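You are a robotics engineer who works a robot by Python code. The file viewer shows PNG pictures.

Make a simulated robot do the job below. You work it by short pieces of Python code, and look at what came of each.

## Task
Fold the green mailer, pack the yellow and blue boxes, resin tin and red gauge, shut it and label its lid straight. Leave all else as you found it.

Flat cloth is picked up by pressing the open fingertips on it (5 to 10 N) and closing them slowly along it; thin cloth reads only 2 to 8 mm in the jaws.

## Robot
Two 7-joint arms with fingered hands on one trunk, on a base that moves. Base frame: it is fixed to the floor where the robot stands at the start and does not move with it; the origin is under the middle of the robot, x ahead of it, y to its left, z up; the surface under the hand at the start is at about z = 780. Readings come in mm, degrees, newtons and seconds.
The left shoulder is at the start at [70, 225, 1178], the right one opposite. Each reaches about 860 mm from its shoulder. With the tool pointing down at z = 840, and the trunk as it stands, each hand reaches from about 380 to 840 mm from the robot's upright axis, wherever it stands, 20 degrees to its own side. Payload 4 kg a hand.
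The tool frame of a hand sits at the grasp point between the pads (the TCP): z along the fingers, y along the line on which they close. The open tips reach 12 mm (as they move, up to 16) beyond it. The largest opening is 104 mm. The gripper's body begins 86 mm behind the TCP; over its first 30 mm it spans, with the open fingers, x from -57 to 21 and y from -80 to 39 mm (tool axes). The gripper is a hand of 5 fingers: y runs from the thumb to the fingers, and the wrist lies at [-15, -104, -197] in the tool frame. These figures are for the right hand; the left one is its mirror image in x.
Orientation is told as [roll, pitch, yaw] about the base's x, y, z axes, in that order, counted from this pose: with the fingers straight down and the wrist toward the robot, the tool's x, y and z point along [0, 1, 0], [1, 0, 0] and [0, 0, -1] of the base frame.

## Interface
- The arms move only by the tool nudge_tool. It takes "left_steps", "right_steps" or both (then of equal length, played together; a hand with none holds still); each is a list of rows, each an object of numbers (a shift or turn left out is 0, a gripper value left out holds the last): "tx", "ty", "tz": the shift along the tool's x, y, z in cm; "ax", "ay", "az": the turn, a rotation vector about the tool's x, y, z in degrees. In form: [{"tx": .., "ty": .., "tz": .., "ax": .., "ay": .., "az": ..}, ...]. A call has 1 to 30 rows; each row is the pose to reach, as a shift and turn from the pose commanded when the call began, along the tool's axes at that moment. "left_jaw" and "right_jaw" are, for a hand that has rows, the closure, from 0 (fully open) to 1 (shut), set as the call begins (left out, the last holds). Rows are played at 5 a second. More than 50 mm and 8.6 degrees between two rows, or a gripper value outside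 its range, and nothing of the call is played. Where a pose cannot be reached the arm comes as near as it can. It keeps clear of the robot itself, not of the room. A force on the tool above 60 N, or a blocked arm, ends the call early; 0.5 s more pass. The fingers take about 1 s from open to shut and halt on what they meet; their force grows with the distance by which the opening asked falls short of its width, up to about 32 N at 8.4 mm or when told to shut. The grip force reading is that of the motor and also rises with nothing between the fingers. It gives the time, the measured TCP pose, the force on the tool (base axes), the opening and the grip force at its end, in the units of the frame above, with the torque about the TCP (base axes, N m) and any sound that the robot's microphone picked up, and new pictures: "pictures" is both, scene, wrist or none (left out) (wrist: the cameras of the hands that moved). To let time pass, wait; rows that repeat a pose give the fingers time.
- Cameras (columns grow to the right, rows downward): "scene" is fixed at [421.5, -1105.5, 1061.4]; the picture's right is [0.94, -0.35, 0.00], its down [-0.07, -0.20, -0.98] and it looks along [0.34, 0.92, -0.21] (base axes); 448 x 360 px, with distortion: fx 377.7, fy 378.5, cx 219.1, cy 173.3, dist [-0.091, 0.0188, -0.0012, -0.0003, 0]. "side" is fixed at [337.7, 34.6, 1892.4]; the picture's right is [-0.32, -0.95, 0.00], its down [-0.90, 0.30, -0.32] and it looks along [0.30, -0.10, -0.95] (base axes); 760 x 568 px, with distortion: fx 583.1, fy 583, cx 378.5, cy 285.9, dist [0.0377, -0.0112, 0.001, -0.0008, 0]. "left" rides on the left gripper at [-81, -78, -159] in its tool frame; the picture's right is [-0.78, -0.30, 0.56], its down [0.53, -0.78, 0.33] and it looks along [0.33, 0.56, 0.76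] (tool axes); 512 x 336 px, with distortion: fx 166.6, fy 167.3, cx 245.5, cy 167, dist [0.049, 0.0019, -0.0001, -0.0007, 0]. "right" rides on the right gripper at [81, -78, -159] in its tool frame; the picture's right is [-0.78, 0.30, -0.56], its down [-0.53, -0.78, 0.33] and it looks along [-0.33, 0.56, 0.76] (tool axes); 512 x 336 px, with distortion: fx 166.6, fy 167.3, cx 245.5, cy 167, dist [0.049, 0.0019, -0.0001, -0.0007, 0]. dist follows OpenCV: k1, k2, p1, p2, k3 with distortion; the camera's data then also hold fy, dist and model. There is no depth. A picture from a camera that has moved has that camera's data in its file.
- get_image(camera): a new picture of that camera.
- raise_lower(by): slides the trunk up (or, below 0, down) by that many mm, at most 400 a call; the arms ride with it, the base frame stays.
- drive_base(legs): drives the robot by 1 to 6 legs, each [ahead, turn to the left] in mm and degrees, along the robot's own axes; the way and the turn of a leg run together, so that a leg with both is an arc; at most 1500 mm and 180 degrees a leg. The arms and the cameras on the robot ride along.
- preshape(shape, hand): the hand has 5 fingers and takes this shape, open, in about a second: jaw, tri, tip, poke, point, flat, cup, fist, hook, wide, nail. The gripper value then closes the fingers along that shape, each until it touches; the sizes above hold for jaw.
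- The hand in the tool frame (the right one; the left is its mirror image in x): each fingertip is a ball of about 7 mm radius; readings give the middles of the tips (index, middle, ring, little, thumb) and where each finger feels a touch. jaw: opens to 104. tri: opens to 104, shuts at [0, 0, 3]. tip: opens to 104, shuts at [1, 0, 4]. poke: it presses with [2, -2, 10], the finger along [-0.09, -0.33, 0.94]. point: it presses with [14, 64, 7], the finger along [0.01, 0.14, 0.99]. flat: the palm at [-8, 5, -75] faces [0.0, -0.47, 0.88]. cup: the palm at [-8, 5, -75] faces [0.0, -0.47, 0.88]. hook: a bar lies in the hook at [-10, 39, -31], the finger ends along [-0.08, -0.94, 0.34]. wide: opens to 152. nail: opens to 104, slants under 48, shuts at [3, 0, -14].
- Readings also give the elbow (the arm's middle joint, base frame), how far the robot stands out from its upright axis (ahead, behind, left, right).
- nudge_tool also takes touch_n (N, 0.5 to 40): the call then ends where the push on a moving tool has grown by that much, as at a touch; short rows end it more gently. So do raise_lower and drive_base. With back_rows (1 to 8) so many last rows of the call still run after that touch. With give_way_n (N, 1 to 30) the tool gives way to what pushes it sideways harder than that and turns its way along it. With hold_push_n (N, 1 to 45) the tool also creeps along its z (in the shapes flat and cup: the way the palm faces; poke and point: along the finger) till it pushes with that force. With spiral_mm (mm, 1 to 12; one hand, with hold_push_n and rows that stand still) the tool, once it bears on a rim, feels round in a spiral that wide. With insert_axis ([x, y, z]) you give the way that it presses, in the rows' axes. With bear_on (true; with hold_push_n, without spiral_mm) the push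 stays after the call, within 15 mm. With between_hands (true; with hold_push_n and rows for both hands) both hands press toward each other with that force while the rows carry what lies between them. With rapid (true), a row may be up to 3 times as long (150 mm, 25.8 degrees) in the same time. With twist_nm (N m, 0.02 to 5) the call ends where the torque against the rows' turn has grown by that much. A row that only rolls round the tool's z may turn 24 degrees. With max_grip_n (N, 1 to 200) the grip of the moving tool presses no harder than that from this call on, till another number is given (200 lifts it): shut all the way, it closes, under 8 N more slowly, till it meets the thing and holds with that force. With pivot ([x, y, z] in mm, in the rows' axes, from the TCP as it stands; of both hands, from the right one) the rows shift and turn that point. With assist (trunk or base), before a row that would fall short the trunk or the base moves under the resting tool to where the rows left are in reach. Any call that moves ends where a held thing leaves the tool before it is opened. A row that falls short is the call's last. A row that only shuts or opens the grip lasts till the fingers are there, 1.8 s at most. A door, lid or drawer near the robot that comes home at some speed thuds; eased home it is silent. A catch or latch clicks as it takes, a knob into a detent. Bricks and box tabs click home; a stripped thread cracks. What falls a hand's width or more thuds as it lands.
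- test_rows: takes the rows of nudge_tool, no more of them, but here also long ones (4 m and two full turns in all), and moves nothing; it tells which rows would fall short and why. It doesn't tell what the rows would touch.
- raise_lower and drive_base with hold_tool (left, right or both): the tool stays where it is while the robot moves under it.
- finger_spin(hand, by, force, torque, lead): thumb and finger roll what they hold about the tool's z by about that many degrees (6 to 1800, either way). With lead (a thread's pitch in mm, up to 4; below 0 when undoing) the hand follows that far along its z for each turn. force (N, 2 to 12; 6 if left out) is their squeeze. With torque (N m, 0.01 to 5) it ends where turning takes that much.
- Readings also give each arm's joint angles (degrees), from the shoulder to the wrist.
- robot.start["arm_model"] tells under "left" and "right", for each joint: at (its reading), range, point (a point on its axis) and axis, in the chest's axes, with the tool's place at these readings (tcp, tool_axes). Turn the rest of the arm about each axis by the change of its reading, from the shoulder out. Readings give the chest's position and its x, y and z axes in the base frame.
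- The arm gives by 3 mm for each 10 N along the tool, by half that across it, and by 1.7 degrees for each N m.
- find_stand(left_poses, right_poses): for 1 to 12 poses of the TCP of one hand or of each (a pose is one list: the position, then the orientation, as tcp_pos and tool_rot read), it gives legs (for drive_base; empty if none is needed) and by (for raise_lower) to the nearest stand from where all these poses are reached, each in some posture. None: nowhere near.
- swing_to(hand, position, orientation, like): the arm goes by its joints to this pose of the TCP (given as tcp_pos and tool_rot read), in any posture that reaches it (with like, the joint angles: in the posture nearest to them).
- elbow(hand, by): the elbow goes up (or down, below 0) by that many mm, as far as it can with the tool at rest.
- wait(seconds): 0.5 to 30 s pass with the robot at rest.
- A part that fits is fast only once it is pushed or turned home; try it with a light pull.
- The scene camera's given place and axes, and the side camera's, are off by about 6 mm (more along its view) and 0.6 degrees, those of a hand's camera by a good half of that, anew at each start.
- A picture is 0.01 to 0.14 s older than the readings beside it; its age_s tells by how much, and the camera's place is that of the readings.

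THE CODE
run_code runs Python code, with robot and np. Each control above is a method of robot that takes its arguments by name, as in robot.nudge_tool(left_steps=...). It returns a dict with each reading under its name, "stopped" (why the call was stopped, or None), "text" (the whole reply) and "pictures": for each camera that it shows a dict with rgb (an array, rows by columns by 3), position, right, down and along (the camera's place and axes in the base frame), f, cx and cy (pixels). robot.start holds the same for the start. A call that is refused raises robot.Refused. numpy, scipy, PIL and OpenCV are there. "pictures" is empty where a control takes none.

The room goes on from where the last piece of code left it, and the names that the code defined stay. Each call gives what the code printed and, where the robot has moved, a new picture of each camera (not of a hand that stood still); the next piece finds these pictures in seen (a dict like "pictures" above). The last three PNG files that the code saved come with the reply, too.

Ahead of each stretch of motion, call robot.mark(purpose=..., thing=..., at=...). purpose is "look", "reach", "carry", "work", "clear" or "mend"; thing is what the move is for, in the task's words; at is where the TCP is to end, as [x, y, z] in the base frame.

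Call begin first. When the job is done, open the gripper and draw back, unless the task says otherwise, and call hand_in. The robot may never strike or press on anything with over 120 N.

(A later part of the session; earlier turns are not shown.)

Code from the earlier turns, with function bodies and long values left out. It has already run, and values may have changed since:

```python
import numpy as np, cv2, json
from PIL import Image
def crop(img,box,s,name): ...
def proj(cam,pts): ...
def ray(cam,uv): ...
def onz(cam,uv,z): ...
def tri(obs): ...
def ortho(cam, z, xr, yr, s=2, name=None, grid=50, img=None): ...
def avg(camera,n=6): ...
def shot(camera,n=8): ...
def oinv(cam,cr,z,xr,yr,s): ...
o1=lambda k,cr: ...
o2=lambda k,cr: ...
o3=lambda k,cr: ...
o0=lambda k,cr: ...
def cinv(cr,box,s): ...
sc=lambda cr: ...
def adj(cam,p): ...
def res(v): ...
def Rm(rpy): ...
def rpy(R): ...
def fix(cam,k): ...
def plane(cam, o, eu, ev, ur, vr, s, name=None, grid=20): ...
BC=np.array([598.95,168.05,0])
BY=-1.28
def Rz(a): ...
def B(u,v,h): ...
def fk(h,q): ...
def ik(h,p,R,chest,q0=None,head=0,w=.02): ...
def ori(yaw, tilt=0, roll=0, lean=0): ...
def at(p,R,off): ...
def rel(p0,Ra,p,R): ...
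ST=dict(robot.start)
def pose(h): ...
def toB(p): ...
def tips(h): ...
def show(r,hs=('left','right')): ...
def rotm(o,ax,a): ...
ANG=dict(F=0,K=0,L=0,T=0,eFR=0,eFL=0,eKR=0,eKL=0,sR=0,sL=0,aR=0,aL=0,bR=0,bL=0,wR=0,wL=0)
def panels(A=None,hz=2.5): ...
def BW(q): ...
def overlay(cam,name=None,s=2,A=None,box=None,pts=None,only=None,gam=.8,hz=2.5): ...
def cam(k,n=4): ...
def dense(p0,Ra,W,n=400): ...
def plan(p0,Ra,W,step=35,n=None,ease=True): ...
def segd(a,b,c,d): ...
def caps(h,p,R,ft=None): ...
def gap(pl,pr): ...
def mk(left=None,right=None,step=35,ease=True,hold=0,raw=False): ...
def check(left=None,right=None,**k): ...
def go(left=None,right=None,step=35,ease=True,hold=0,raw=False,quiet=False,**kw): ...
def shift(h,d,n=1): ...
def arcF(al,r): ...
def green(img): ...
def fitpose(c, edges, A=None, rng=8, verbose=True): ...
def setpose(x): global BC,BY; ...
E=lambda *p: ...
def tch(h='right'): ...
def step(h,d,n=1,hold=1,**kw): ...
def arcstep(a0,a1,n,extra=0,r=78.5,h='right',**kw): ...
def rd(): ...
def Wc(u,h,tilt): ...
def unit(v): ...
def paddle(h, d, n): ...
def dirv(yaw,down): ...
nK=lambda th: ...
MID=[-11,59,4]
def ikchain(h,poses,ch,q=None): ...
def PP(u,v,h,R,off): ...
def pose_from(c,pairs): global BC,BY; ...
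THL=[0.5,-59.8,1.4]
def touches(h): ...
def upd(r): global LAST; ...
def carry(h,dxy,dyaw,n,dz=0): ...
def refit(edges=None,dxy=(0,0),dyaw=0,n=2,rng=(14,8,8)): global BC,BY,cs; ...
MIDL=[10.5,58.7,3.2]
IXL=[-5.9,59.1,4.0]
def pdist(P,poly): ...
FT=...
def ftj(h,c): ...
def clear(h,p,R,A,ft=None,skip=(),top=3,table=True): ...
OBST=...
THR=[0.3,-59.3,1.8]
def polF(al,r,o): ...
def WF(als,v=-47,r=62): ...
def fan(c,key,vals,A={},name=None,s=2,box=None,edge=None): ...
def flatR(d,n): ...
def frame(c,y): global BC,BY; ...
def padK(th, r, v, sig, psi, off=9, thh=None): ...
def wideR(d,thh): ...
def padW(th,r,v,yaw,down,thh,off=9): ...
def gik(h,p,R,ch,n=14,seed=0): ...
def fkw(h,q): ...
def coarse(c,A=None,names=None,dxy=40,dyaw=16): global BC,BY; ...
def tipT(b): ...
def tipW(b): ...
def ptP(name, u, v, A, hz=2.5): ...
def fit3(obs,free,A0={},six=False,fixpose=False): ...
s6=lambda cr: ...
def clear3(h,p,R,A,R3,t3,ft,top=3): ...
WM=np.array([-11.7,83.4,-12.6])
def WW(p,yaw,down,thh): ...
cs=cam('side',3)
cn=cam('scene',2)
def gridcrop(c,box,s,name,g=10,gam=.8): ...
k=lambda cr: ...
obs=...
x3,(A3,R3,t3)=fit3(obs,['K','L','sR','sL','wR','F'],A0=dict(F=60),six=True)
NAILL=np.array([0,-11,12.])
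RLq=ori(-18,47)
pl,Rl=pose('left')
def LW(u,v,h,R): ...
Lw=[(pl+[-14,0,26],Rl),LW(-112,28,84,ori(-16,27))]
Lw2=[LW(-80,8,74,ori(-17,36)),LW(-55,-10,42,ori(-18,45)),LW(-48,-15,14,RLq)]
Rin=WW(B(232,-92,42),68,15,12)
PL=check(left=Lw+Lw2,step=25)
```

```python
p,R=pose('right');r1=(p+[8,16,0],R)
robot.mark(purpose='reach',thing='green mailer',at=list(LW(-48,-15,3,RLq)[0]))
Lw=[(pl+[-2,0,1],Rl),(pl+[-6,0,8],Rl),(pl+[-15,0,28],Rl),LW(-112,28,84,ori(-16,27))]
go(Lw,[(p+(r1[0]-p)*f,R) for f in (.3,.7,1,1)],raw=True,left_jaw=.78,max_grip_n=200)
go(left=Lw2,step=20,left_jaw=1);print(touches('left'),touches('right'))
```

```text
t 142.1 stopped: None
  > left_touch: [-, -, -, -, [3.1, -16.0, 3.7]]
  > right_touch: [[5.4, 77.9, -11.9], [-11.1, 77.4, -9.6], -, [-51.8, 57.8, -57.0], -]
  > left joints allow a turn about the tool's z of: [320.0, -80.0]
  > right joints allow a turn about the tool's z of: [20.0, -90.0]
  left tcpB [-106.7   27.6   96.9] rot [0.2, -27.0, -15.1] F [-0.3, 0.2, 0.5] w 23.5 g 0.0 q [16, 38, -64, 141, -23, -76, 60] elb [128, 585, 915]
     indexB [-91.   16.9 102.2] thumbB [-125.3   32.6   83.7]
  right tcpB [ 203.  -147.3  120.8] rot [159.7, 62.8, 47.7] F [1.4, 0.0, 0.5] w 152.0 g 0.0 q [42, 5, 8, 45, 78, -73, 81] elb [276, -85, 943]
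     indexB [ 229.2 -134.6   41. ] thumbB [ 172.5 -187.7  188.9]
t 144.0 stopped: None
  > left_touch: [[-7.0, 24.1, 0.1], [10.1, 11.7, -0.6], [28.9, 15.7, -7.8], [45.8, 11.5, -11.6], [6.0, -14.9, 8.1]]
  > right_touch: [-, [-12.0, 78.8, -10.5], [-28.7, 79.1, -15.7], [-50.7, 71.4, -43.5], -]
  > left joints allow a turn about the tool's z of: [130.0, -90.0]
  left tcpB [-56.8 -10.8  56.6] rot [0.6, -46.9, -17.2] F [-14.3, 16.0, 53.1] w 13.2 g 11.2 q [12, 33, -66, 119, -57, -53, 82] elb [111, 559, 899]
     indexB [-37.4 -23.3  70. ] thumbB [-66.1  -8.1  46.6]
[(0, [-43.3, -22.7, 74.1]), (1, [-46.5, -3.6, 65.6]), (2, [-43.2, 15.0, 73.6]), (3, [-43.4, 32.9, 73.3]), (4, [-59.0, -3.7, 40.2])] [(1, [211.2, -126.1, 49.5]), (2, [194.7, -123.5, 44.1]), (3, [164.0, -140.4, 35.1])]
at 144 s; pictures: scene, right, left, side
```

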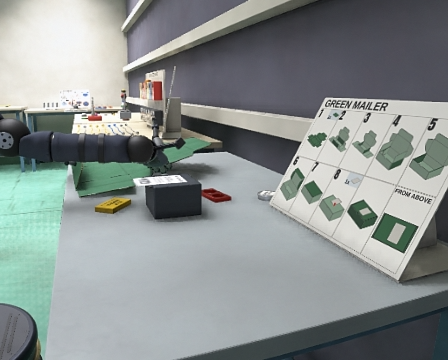

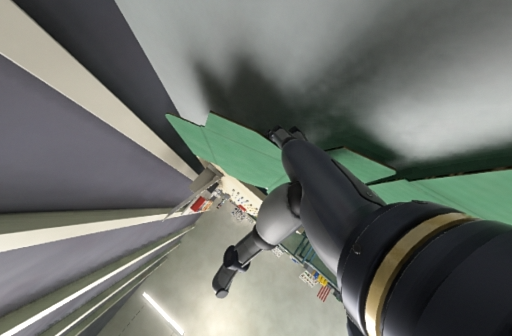

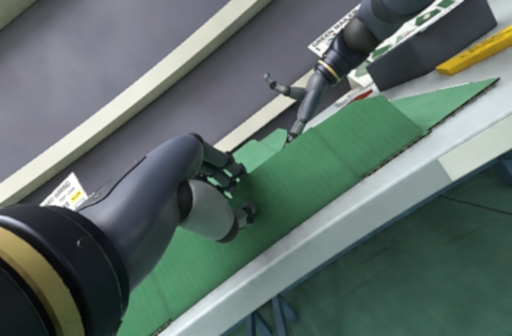

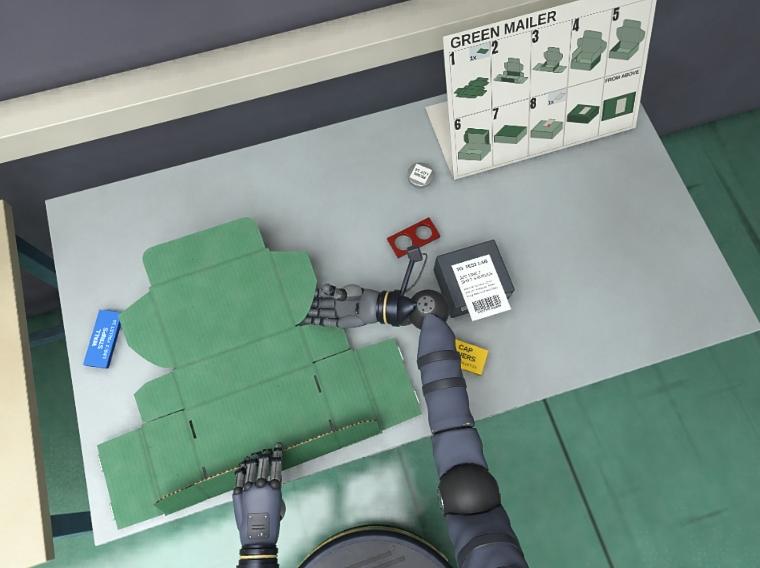

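```python
robot.mark(purpose='mend',thing='green mailer front wall',at=list(pose('left')[0]))
go(left=shift('left',[-4,2,26],2),raw=True,hold=1,left_jaw=.8);print(touches('left'),touches('right'))
cs=cam('side',3);crop(cs['rgb'],(80,200,460,568),3.5,'a.png')
cl=cam('left',3);overlay(cl,'b.png',2.6,only=[],pts=tips('left'))
```

```text
t 145.1 stopped: None
  > left_touch: [[-8.3, 18.3, -3.0], -, -, -, [3.9, -22.7, 11.9]]
  > right_touch: [-, [-12.2, 79.2, -12.0], [-28.1, 77.8, -14.5], [-51.0, 73.7, -47.7], -]
  > left joints allow a turn about the tool's z of: [130.0, -90.0]
  left tcpB [-55.3 -12.8  60.7] rot [-0.2, -46.6, -16.6] F [-6.7, 1.9, 9.6] w 23.8 g 11.9 q [12, 33, -66, 120, -56, -54, 81] elb [109, 561, 894]
     indexB [-42.2 -22.8  72.8] thumbB [-67.1 -10.5  43.7]
[(0, [-47.9, -23.9, 76.1]), (4, [-60.7, -7.1, 36.0])] [(1, [214.6, -130.5, 45.3]), (2, [199.2, -126.4, 42.8]), (3, [166.9, -146.3, 28.5])]
at 145 s; pictures: scene, right, left, side, a.png, b.png
```

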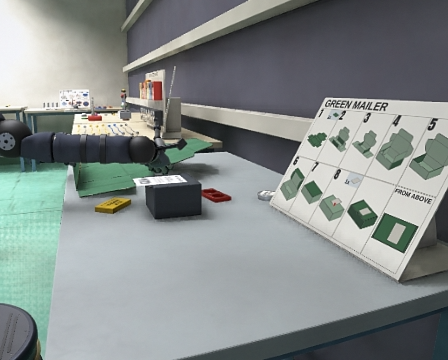

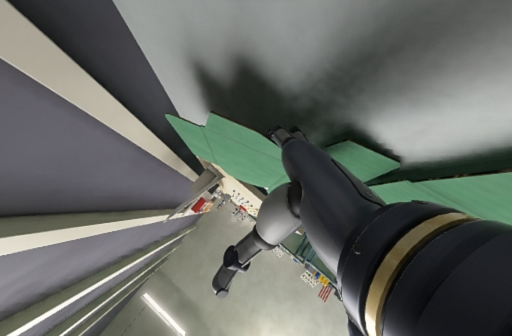

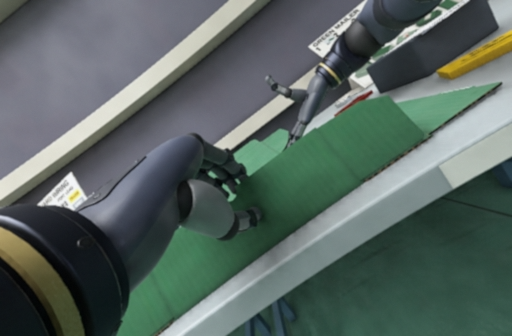

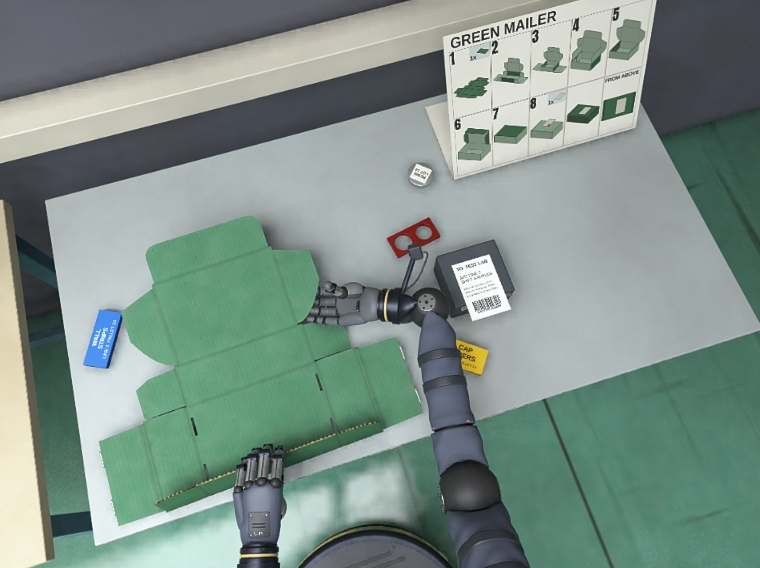

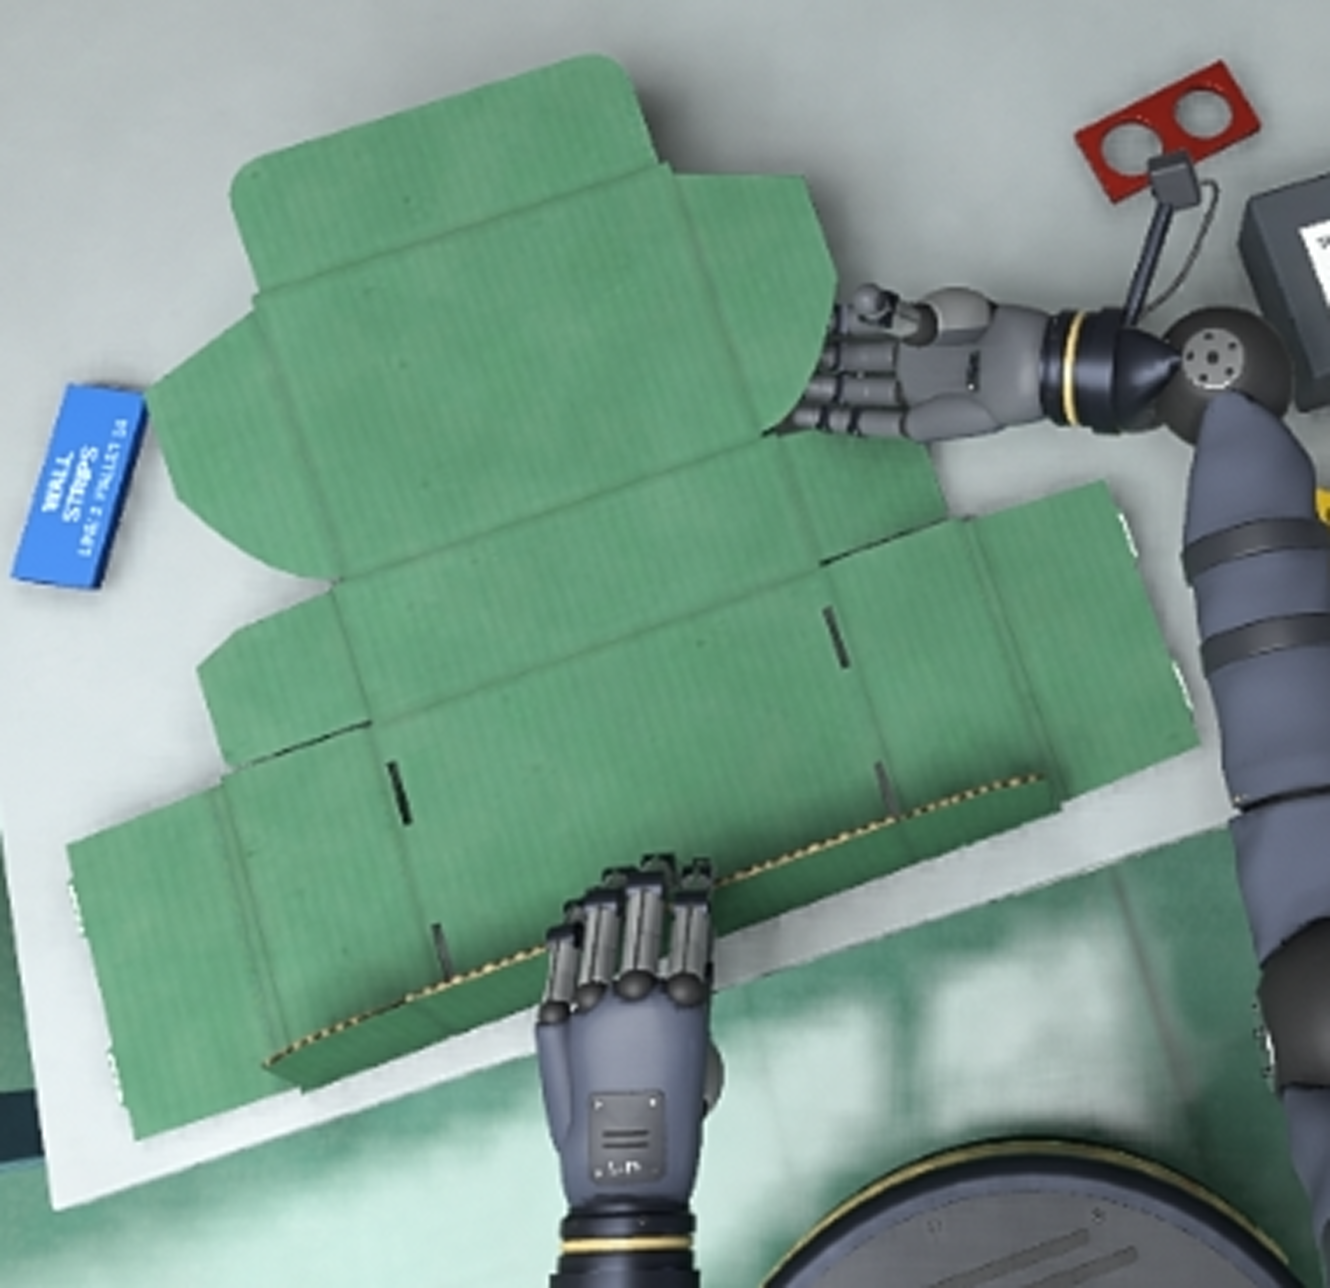

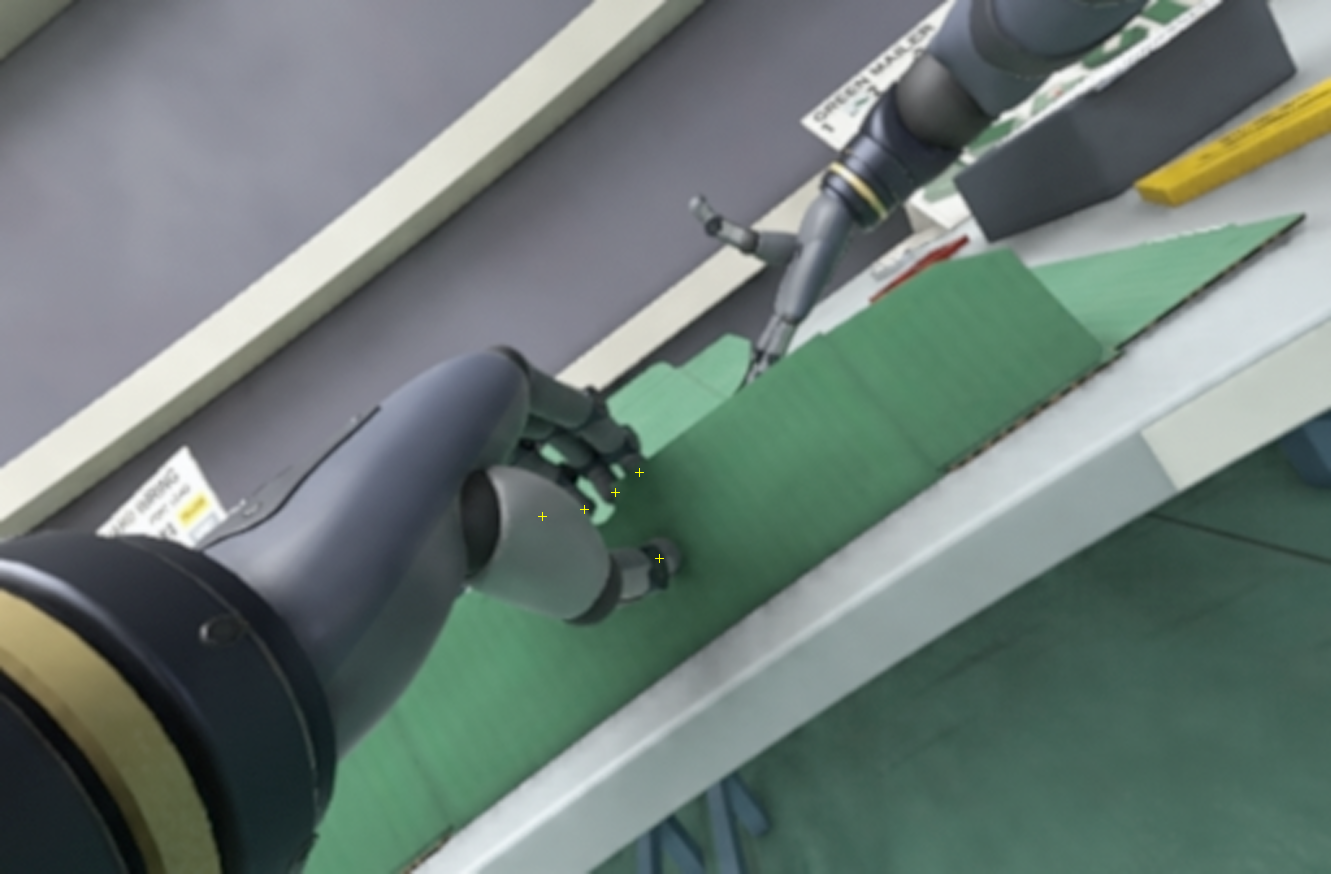

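```python
print(ST['right_force'])
Lw=[(B(-68,-12,68),ori(-17,44)),(B(-86,-12,68),ori(-17,38)),(B(-100,-12,66),ori(-17,33)),(B(-104,-12,68),ori(-17,31)),(B(-106,-12,85),ori(-17,30)),(B(-106,-12,108),ori(-17,30)),(B(-100,-12,120),ori(-17,30))]
PL,rows=mk(left=Lw,raw=True);t=robot.test_rows(**rows)['text'];print(t)
if t.startswith('every'):
    robot.mark(purpose='mend',thing='green mailer front wall',at=list(Lw[-1][0]))
    go(left=Lw,raw=True,hold=1,left_jaw=.35);print(touches('left'),touches('right'),ST['right_force'])
cs=cam('side',3);crop(cs['rgb'],(80,200,460,568),3.5,'a.png')
cn=cam('scene',3);crop((255*(cn['rgb']/255.)**.6).astype(np.uint8),(20,90,240,230),6,'b.png')
```

```text
[4.0, -3.2, -0.3]
every row is in reach
left fingertips at the last pose, as now bent (base frame): [[399.0, 185.0, 902.0], [403.0, 202.0, 901.0], [404.0, 219.0, 904.0], [404.0, 234.0, 916.0], [366.0, 199.0, 882.0]]
t 146.9 stopped: None
  > right_touch: [-, [-11.8, 77.0, -10.9], -, [-50.9, 67.7, -49.2], -]
  > left joints allow a turn about the tool's z of: [310.0, -70.0]
  left tcpB [-99.8 -12.5 116.3] rot [0.6, -30.5, -16.1] F [0.8, -0.2, -0.7] w 69.3 g 0.0 q [17, 29, -64, 138, -27, -78, 55] elb [138, 540, 893]
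     indexB [-66.2 -28.6 133.3] thumbB [-133.    -2.4   91.9]
[] [(1, [212.9, -127.6, 46.8]), (3, [162.9, -147.0, 32.6])] [-0.5, 0.2, -0.5]
at 147 s; pictures: scene, left, side, a.png, b.png
```

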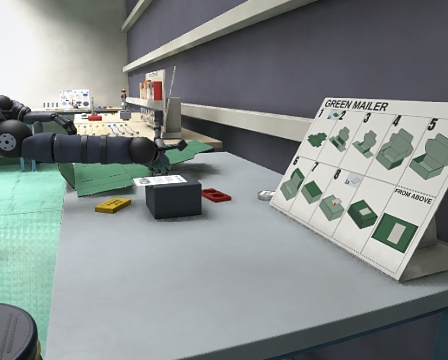

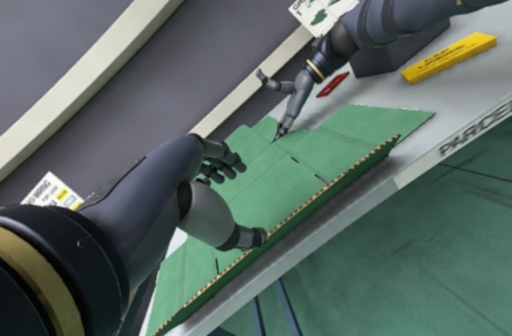

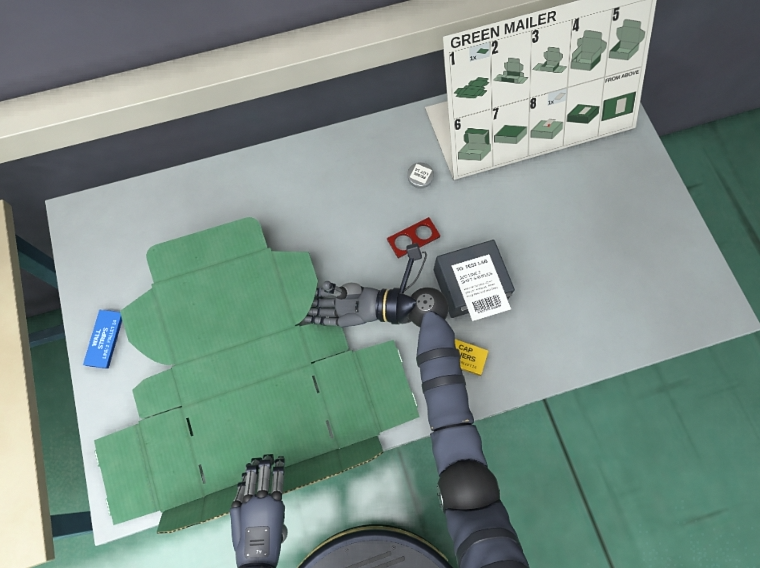

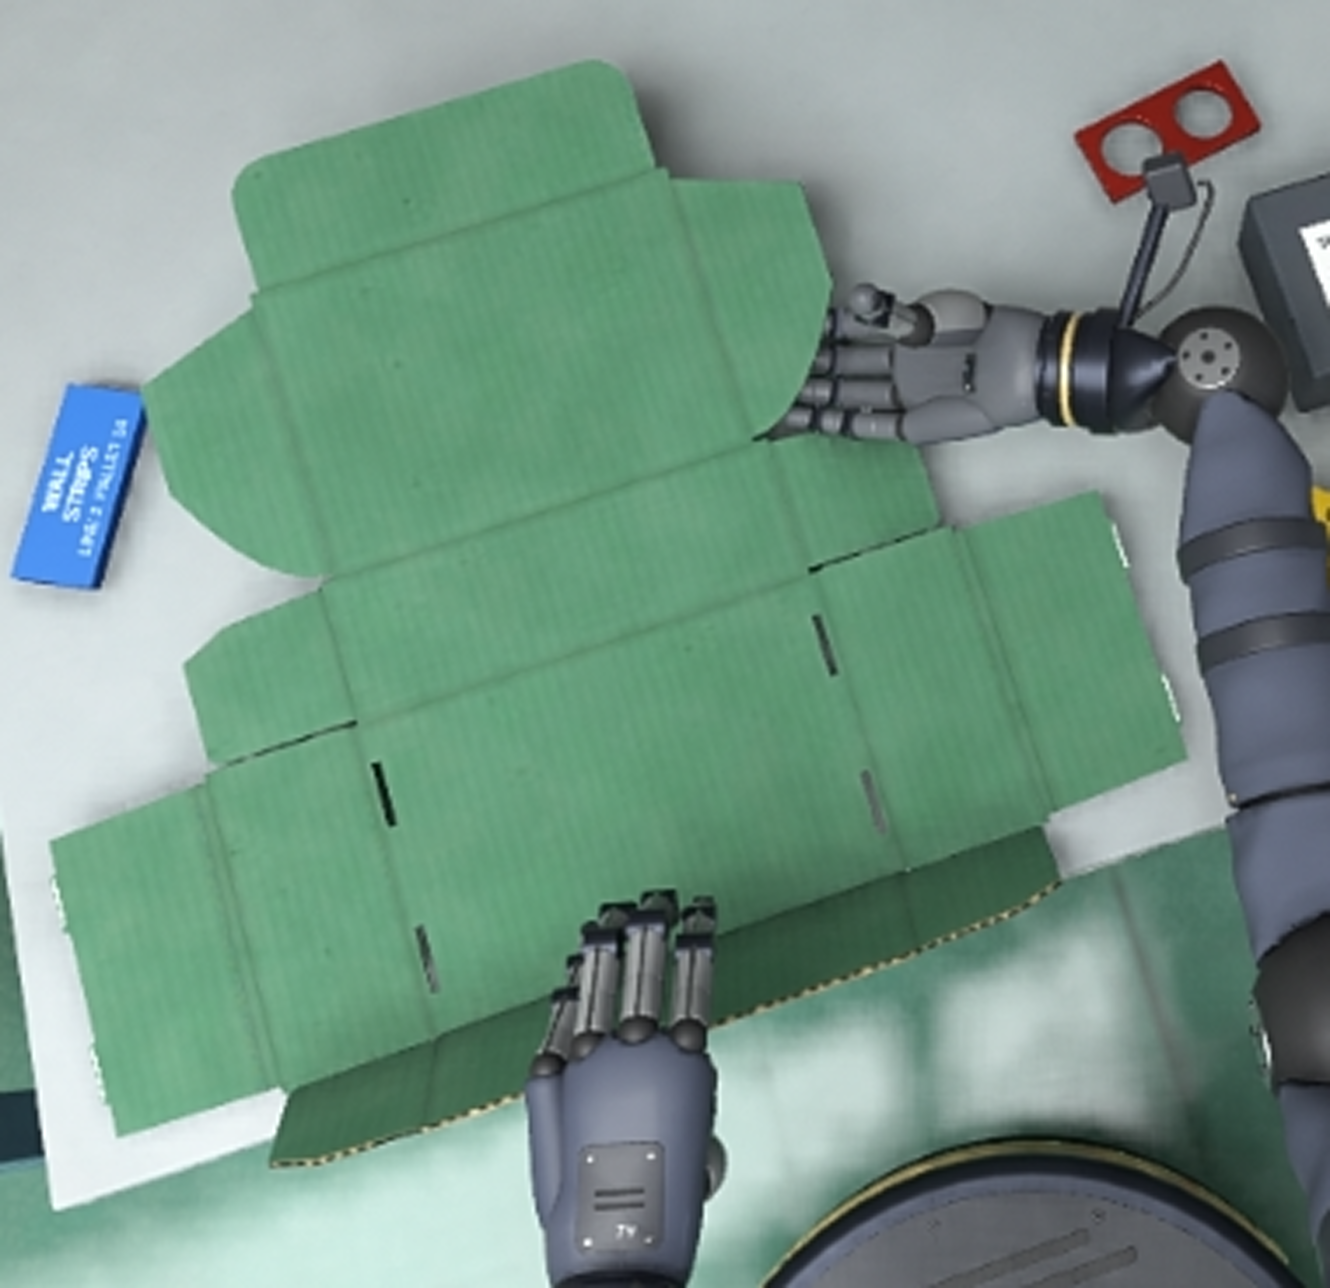

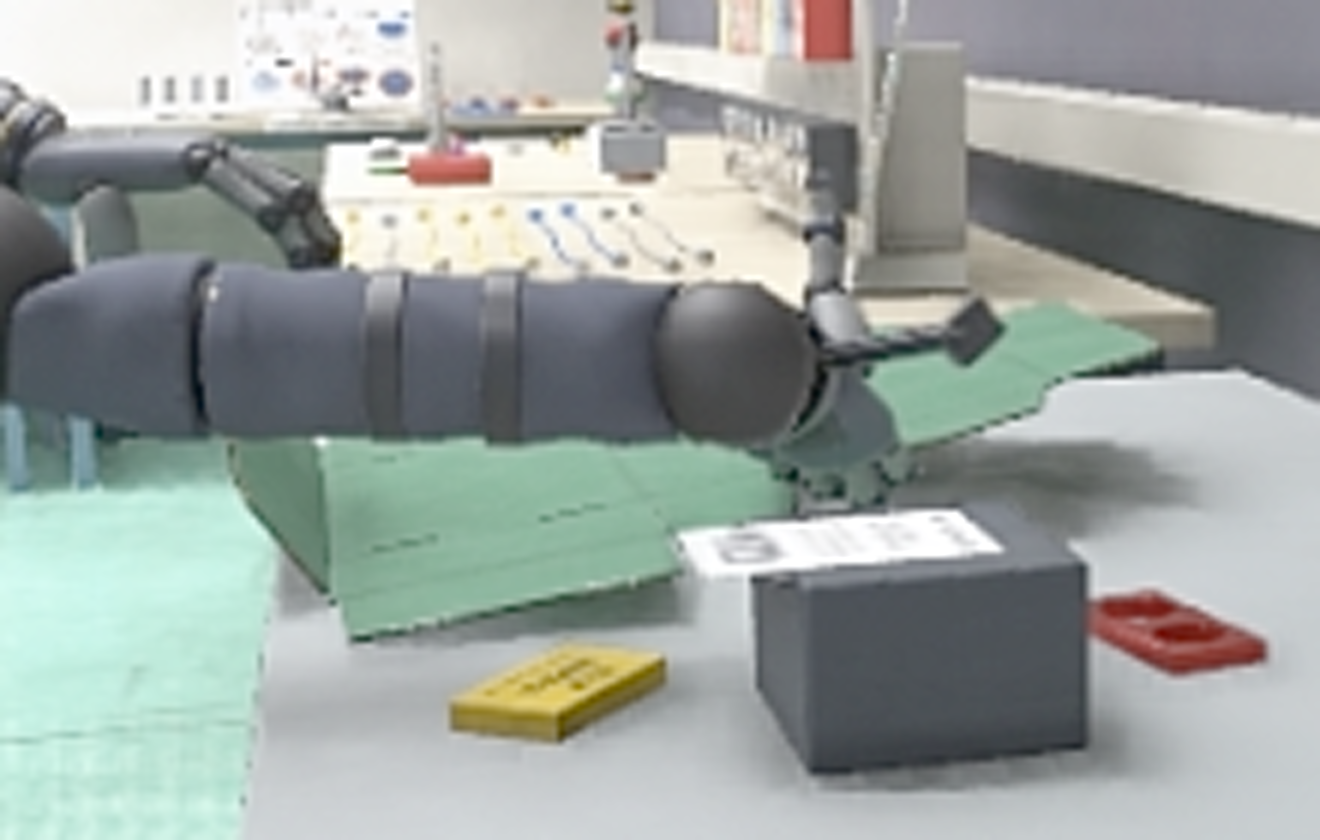

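```python
k=lambda cr:cinv(cr,(80,200),3.5)
obs=[(cs,'L',318,115,k((251,294))),(cs,'L',318,-115,k((667,169))),(cs,'wL',288,183,k((143,385))),(cs,'wR',288,-183,k((800,183))),(cs,'bL',75.5,285,k((51,840))),(cs,'bL',-75.5,285,k((117,1137))),(cs,'bR',75.5,-285,k((1099,490))),(cs,'bR',-75.5,-285,k((1188,758))),(cs,'eKL',141,200,k((183,664))),(cs,'base',43.5,119.5,k((384,794))),(cs,'base',-43.5,119.5,k((428,959))),(cs,'base',43.5,-119.5,k((825,645))),(cs,'base',-43.5,-119.5,k((875,802))),(cs,'F',-141,-200,k((1062,881))),(cs,'F',-141,200,k((270,1163))),
(cn,'bR',-75.5,-285,s6((350,638))),(cn,'bR',75.5,-285,s6((683,568))),(cn,'wR',288,-183,s6((1040,407)))]
x3,(A3,R3,t3)=fit3(obs,['K','L','sR','sL','wR','F'],A0=dict(F=60),six=True)
fc=t3+R3@np.array([-81,0,0]);frame(fc+Rz(x3[2])@[81,0,0],x3[2]);print(BC,BY,toB(tips('right')[1]))
robot.mark(purpose='reach',thing='green mailer',at=list(pose('left')[0]+[45,0,0]))
r=upd(robot.drive_base(legs=[[45,0]],hold_tool='right'));show(r);print(touches('right'),ST['chest position'])
```

```text
xy yaw z pitch roll [4.974e+02 2.177e+02 2.000e-01 9.600e+00 7.400e+00 5.000e-01] {'K': np.float64(2.7), 'L': np.float64(2.2), 'sR': np.float64(1.5), 'sL': np.float64(-0.3), 'wR': np.float64(6.8), 'F': np.float64(61.8)} res [0.4 0.2 0.8 0.5 0.3 0.3 0.4 0.4 0.3 0.4 0.3 0.2 0.3 0.2 0.3 0.  0.  0.1]
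[498.0898801  217.75621401   0.        ] 0.1775968512178773 [ 200.08247221 -133.48802099   40.29585796]
t 148.6 stopped: None
  > right_touch: [-, [-11.6, 78.3, -10.7], -, [-51.1, 66.8, -48.7], -]
  left tcpB [-71.  -21.9 116.7] rot [0.6, -30.5, -16.2] F [-0.1, 0.5, 0.7] w 69.3 g 0.0 q [17, 29, -64, 138, -27, -78, 55] elb [183, 541, 898]
     indexB [-37.2 -37.5 133.7] thumbB [-104.3  -12.3   92.3]
  right tcpB [ 187.3 -154.1  122.6] rot [159.7, 62.9, 48.1] F [-0.7, -0.7, -0.2] w 152.1 g 0.0 q [31, 5, 8, 63, 77, -75, 88] elb [275, -79, 904]
     indexB [ 213.2 -141.6   44.1] thumbB [ 157.8 -195.1  190.8]
[(1, [197.5, -132.1, 46.5]), (3, [146.9, -152.7, 34.3])] [19.1, 171.4, 1177.3]
at 149 s; pictures: scene, left, side
```

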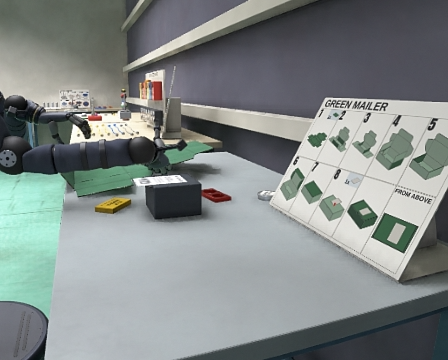

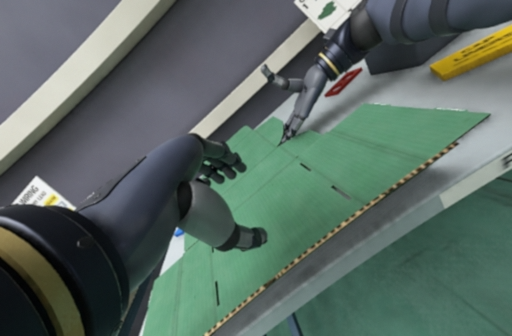

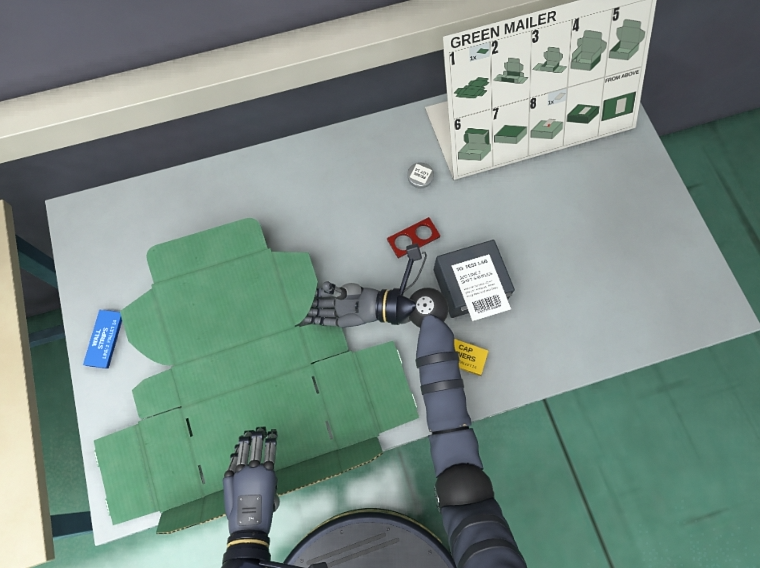

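```python
RLq=ori(-18,46)
Lw=[LW(-60,-20,100,ori(-17,33)),LW(-49,-18,72,ori(-18,40)),LW(-46,-16,42,ori(-18,45)),LW(-46,-15,20,RLq)]
PL,rows=mk(left=Lw,step=16);t=robot.test_rows(**rows)['text'];print(t,len(PL['left']))
robot.mark(purpose='reach',thing='green mailer',at=list(LW(-46,-15,3,RLq)[0]))
go(left=Lw,step=16,left_jaw=.97);print(touches('left'),touches('right'),ST['right_force'])
overlay(cam('left',3),'b.png',2.6,only=['base','F'],A=dict(F=30),pts=tips('left'))
```

```text
every row is in reach
left fingertips at the last pose, as now bent (base frame): [[479.0, 187.0, 842.0], [484.0, 204.0, 842.0], [487.0, 221.0, 846.0], [482.0, 237.0, 853.0], [425.0, 211.0, 783.0]] 8
t 150.6 stopped: None
  > right_touch: [-, [-11.2, 77.8, -10.8], -, [-50.9, 67.3, -48.9], -]
  > left joints allow a turn about the tool's z of: [210.0, -90.0]
  left tcpB [-46.  -16.9  33.5] rot [-0.4, -45.9, -17.3] F [-0.2, 0.1, -0.3] w 11.7 g 0.1 q [6, 34, -64, 119, -61, -50, 85] elb [128, 566, 896]
     indexB [-37.2 -26.1  37.2] thumbB [-56.5 -14.6  17.5]
[] [(1, [197.9, -133.0, 46.8]), (3, [147.3, -153.1, 33.6])] [0.3, 0.4, -0.9]
at 151 s; pictures: scene, left, side, b.png
```

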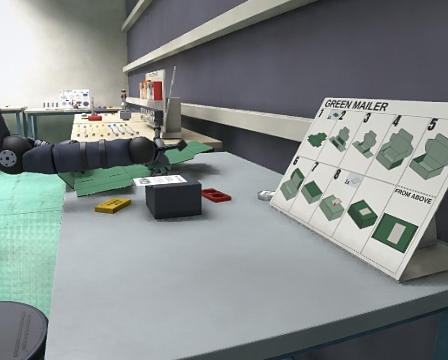

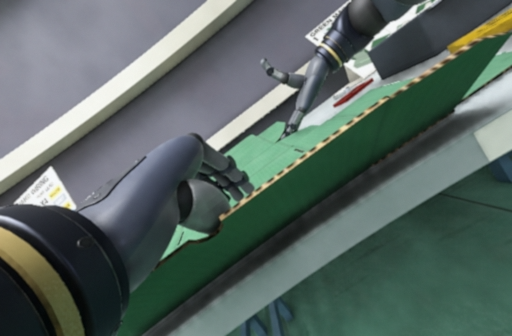

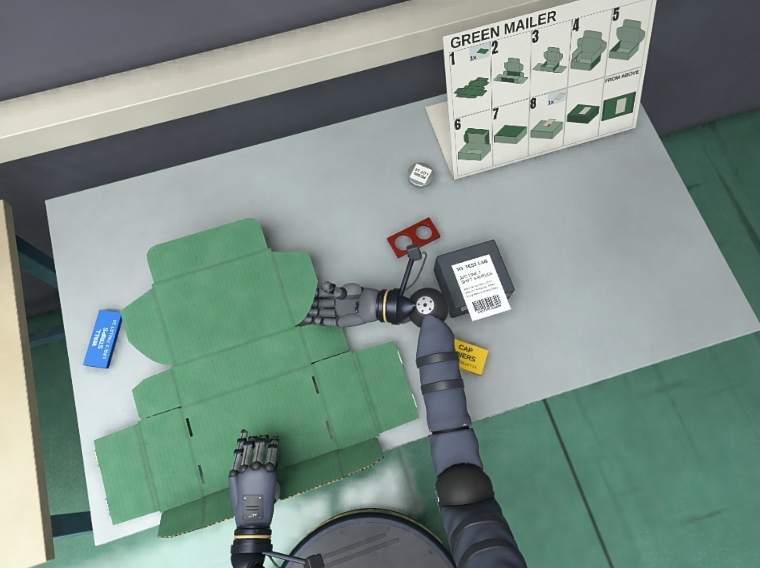

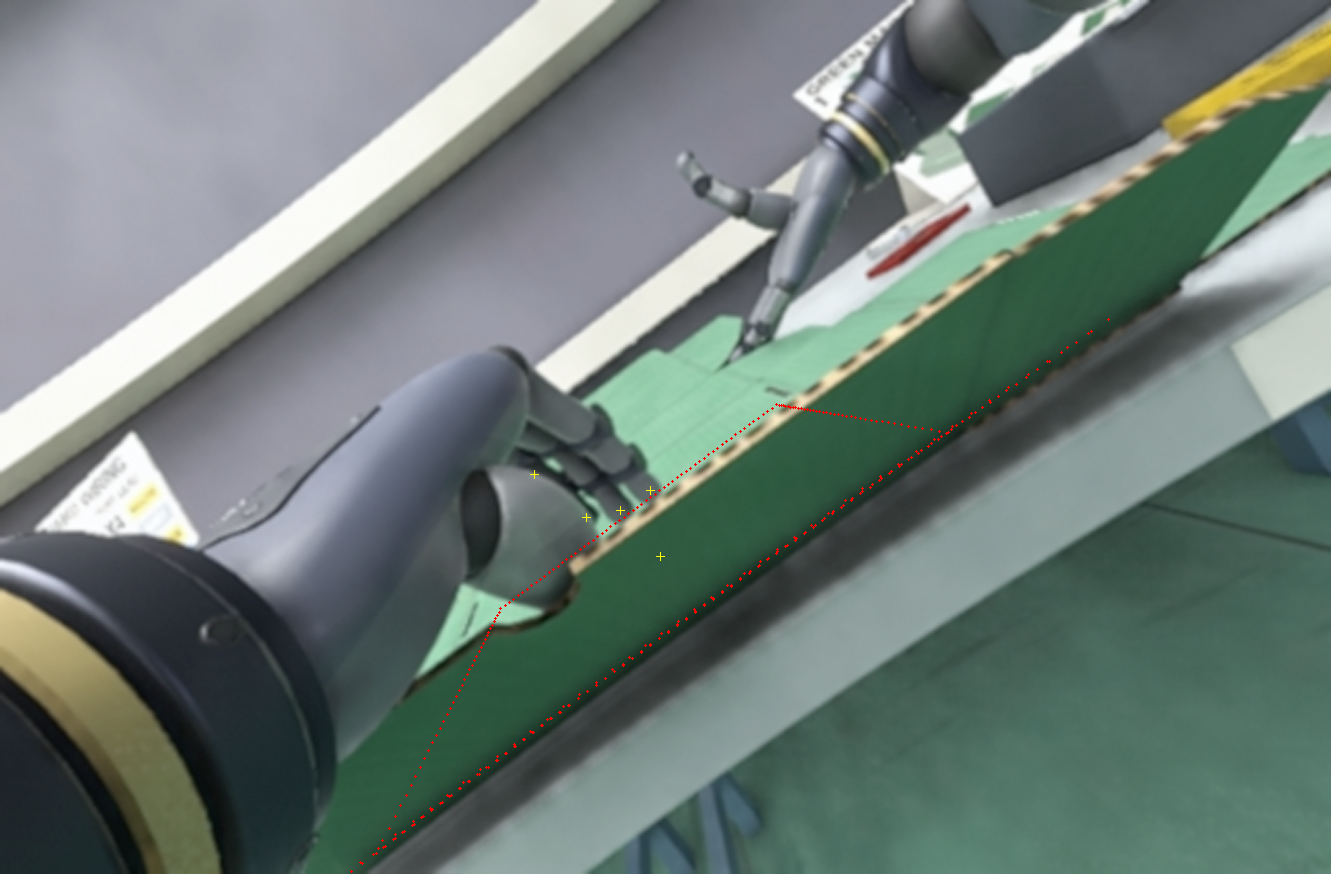

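```python
cs={k:cam(k) for k in ('side','scene','left','right')}
Image.fromarray(cv2.resize(cs['side']['rgb'].astype(np.uint8),None,fx=1.6,fy=1.6,interpolation=cv2.INTER_CUBIC)).save('a.png')
Image.fromarray(cv2.resize(cs['scene']['rgb'].astype(np.uint8),None,fx=2.4,fy=2.4,interpolation=cv2.INTER_CUBIC)).save('b.png')
im=np.vstack([cv2.resize(cs[k]['rgb'].astype(np.uint8),None,fx=2,fy=2,interpolation=cv2.INTER_CUBIC) for k in ('left','right')])
Image.fromarray(im).save('c.png')
print(ANG,BC,BY)
print(LAST['text'])
print(OBST); print(FT); print(WM,THR,THL,IXL,MIDL,MID)
```

```text
{'F': 0, 'K': 0, 'L': 0, 'T': 0, 'eFR': 0, 'eFL': 0, 'eKR': 0, 'eKL': 0, 'sR': 0, 'sL': 0, 'aR': 0, 'aL': 0, 'bR': 0, 'bL': 0, 'wR': 0, 'wL': 0} [498.0898801  217.75621401   0.        ] 0.1775968512178773
t: 150.6
left_tcp_pos: [452.1, 200.7, 813.5]
left_tool_rot: [-0.4, -45.9, -17.3]
left_force: [-0.2, 0.1, -0.3]
left_wrist_torque: [-0.04, 0.0, 0.0]
left_grip_width: 11.7
left_grasp_force: 0.1
left_shape: jaw
left_fingertips: [[-6.1, 10.5, 5.5], [11.1, 9.1, 3.6], [27.9, 13.4, -0.2], [42.8, 43.4, -13.0], [-0.9, -18.9, 3.5]]
left_joint angles: [6.1, 33.9, -64.5, 118.6, -61.3, -50.2, 84.6]
left_elbow: [128.3, 566.4, 895.9]
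right_tcp_pos: [686.1, 63.8, 902.4]
right_tool_rot: [159.7, 62.9, 48.1]
right_force: [0.3, 0.4, -0.9]
right_wrist_torque: [-0.05, 0.03, 0.01]
right_grip_width: 152.1
right_grasp_force: 0.1
right_shape: wide
right_fingertips: [[5.9, 82.0, -15.0], [-11.1, 83.2, -12.3], [-27.2, 83.3, -17.3], [-44.7, 73.5, -33.4], [0.5, -83.6, -14.7]]
right_touch: [-, [-11.2, 77.8, -10.8], -, [-50.9, 67.3, -48.9], -]
right_joint angles: [31.0, 4.7, 7.9, 62.7, 77.1, -74.9, 88.1]
right_elbow: [277.1, -83.5, 904.4]
left joints allow a turn about the tool's z of: [210.0, -90.0]
trunk travel left (down, up): [-673.0, 267.0]
robot x, y, heading: [17.6, 170.0, 0.3]
stands out: [704.0, 270.0, 468.0, 361.0]
chest position: [19.3, 171.4, 1177.7]
chest axes: [[1.0, 0.0006, -0.0002], [-0.0006, 1.0, 0.0], [0.0002, 0.0, 1.0]]
[('dispenser', (581, -312, 780), (697, -192, 855)), ('label', (546, -292, 850), (666, -211, 856)), ('bench', (380, 580, 0), (1100, 1500, 820)), ('card', (862, -730, 780), (1070, -305, 1100))]
{'right': {'open': [[6, 59, 3], [-11, 59, 4], [-28, 60, 0], [-43, 57, -19], [0, -60, 2]], 'shut': [[6, 7, 4], [-11, 7, 4], [-27, 8, 0], [-42, 10, -12], [0, -8, 3]], 'wide': [[5.6, 82, -12.7], [-11.7, 83.4, -12.6], [-27, 80, -13.6], [-45, 73.4, -34], [0, -83.5, -13.8]]}}
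[-11.7  83.4 -12.6] [0.3, -59.3, 1.8] [0.5, -59.8, 1.4] [-5.9, 59.1, 4.0] [10.5, 58.7, 3.2] [-11, 59, 4]
at 151 s; pictures: a.png, b.png, c.png
```

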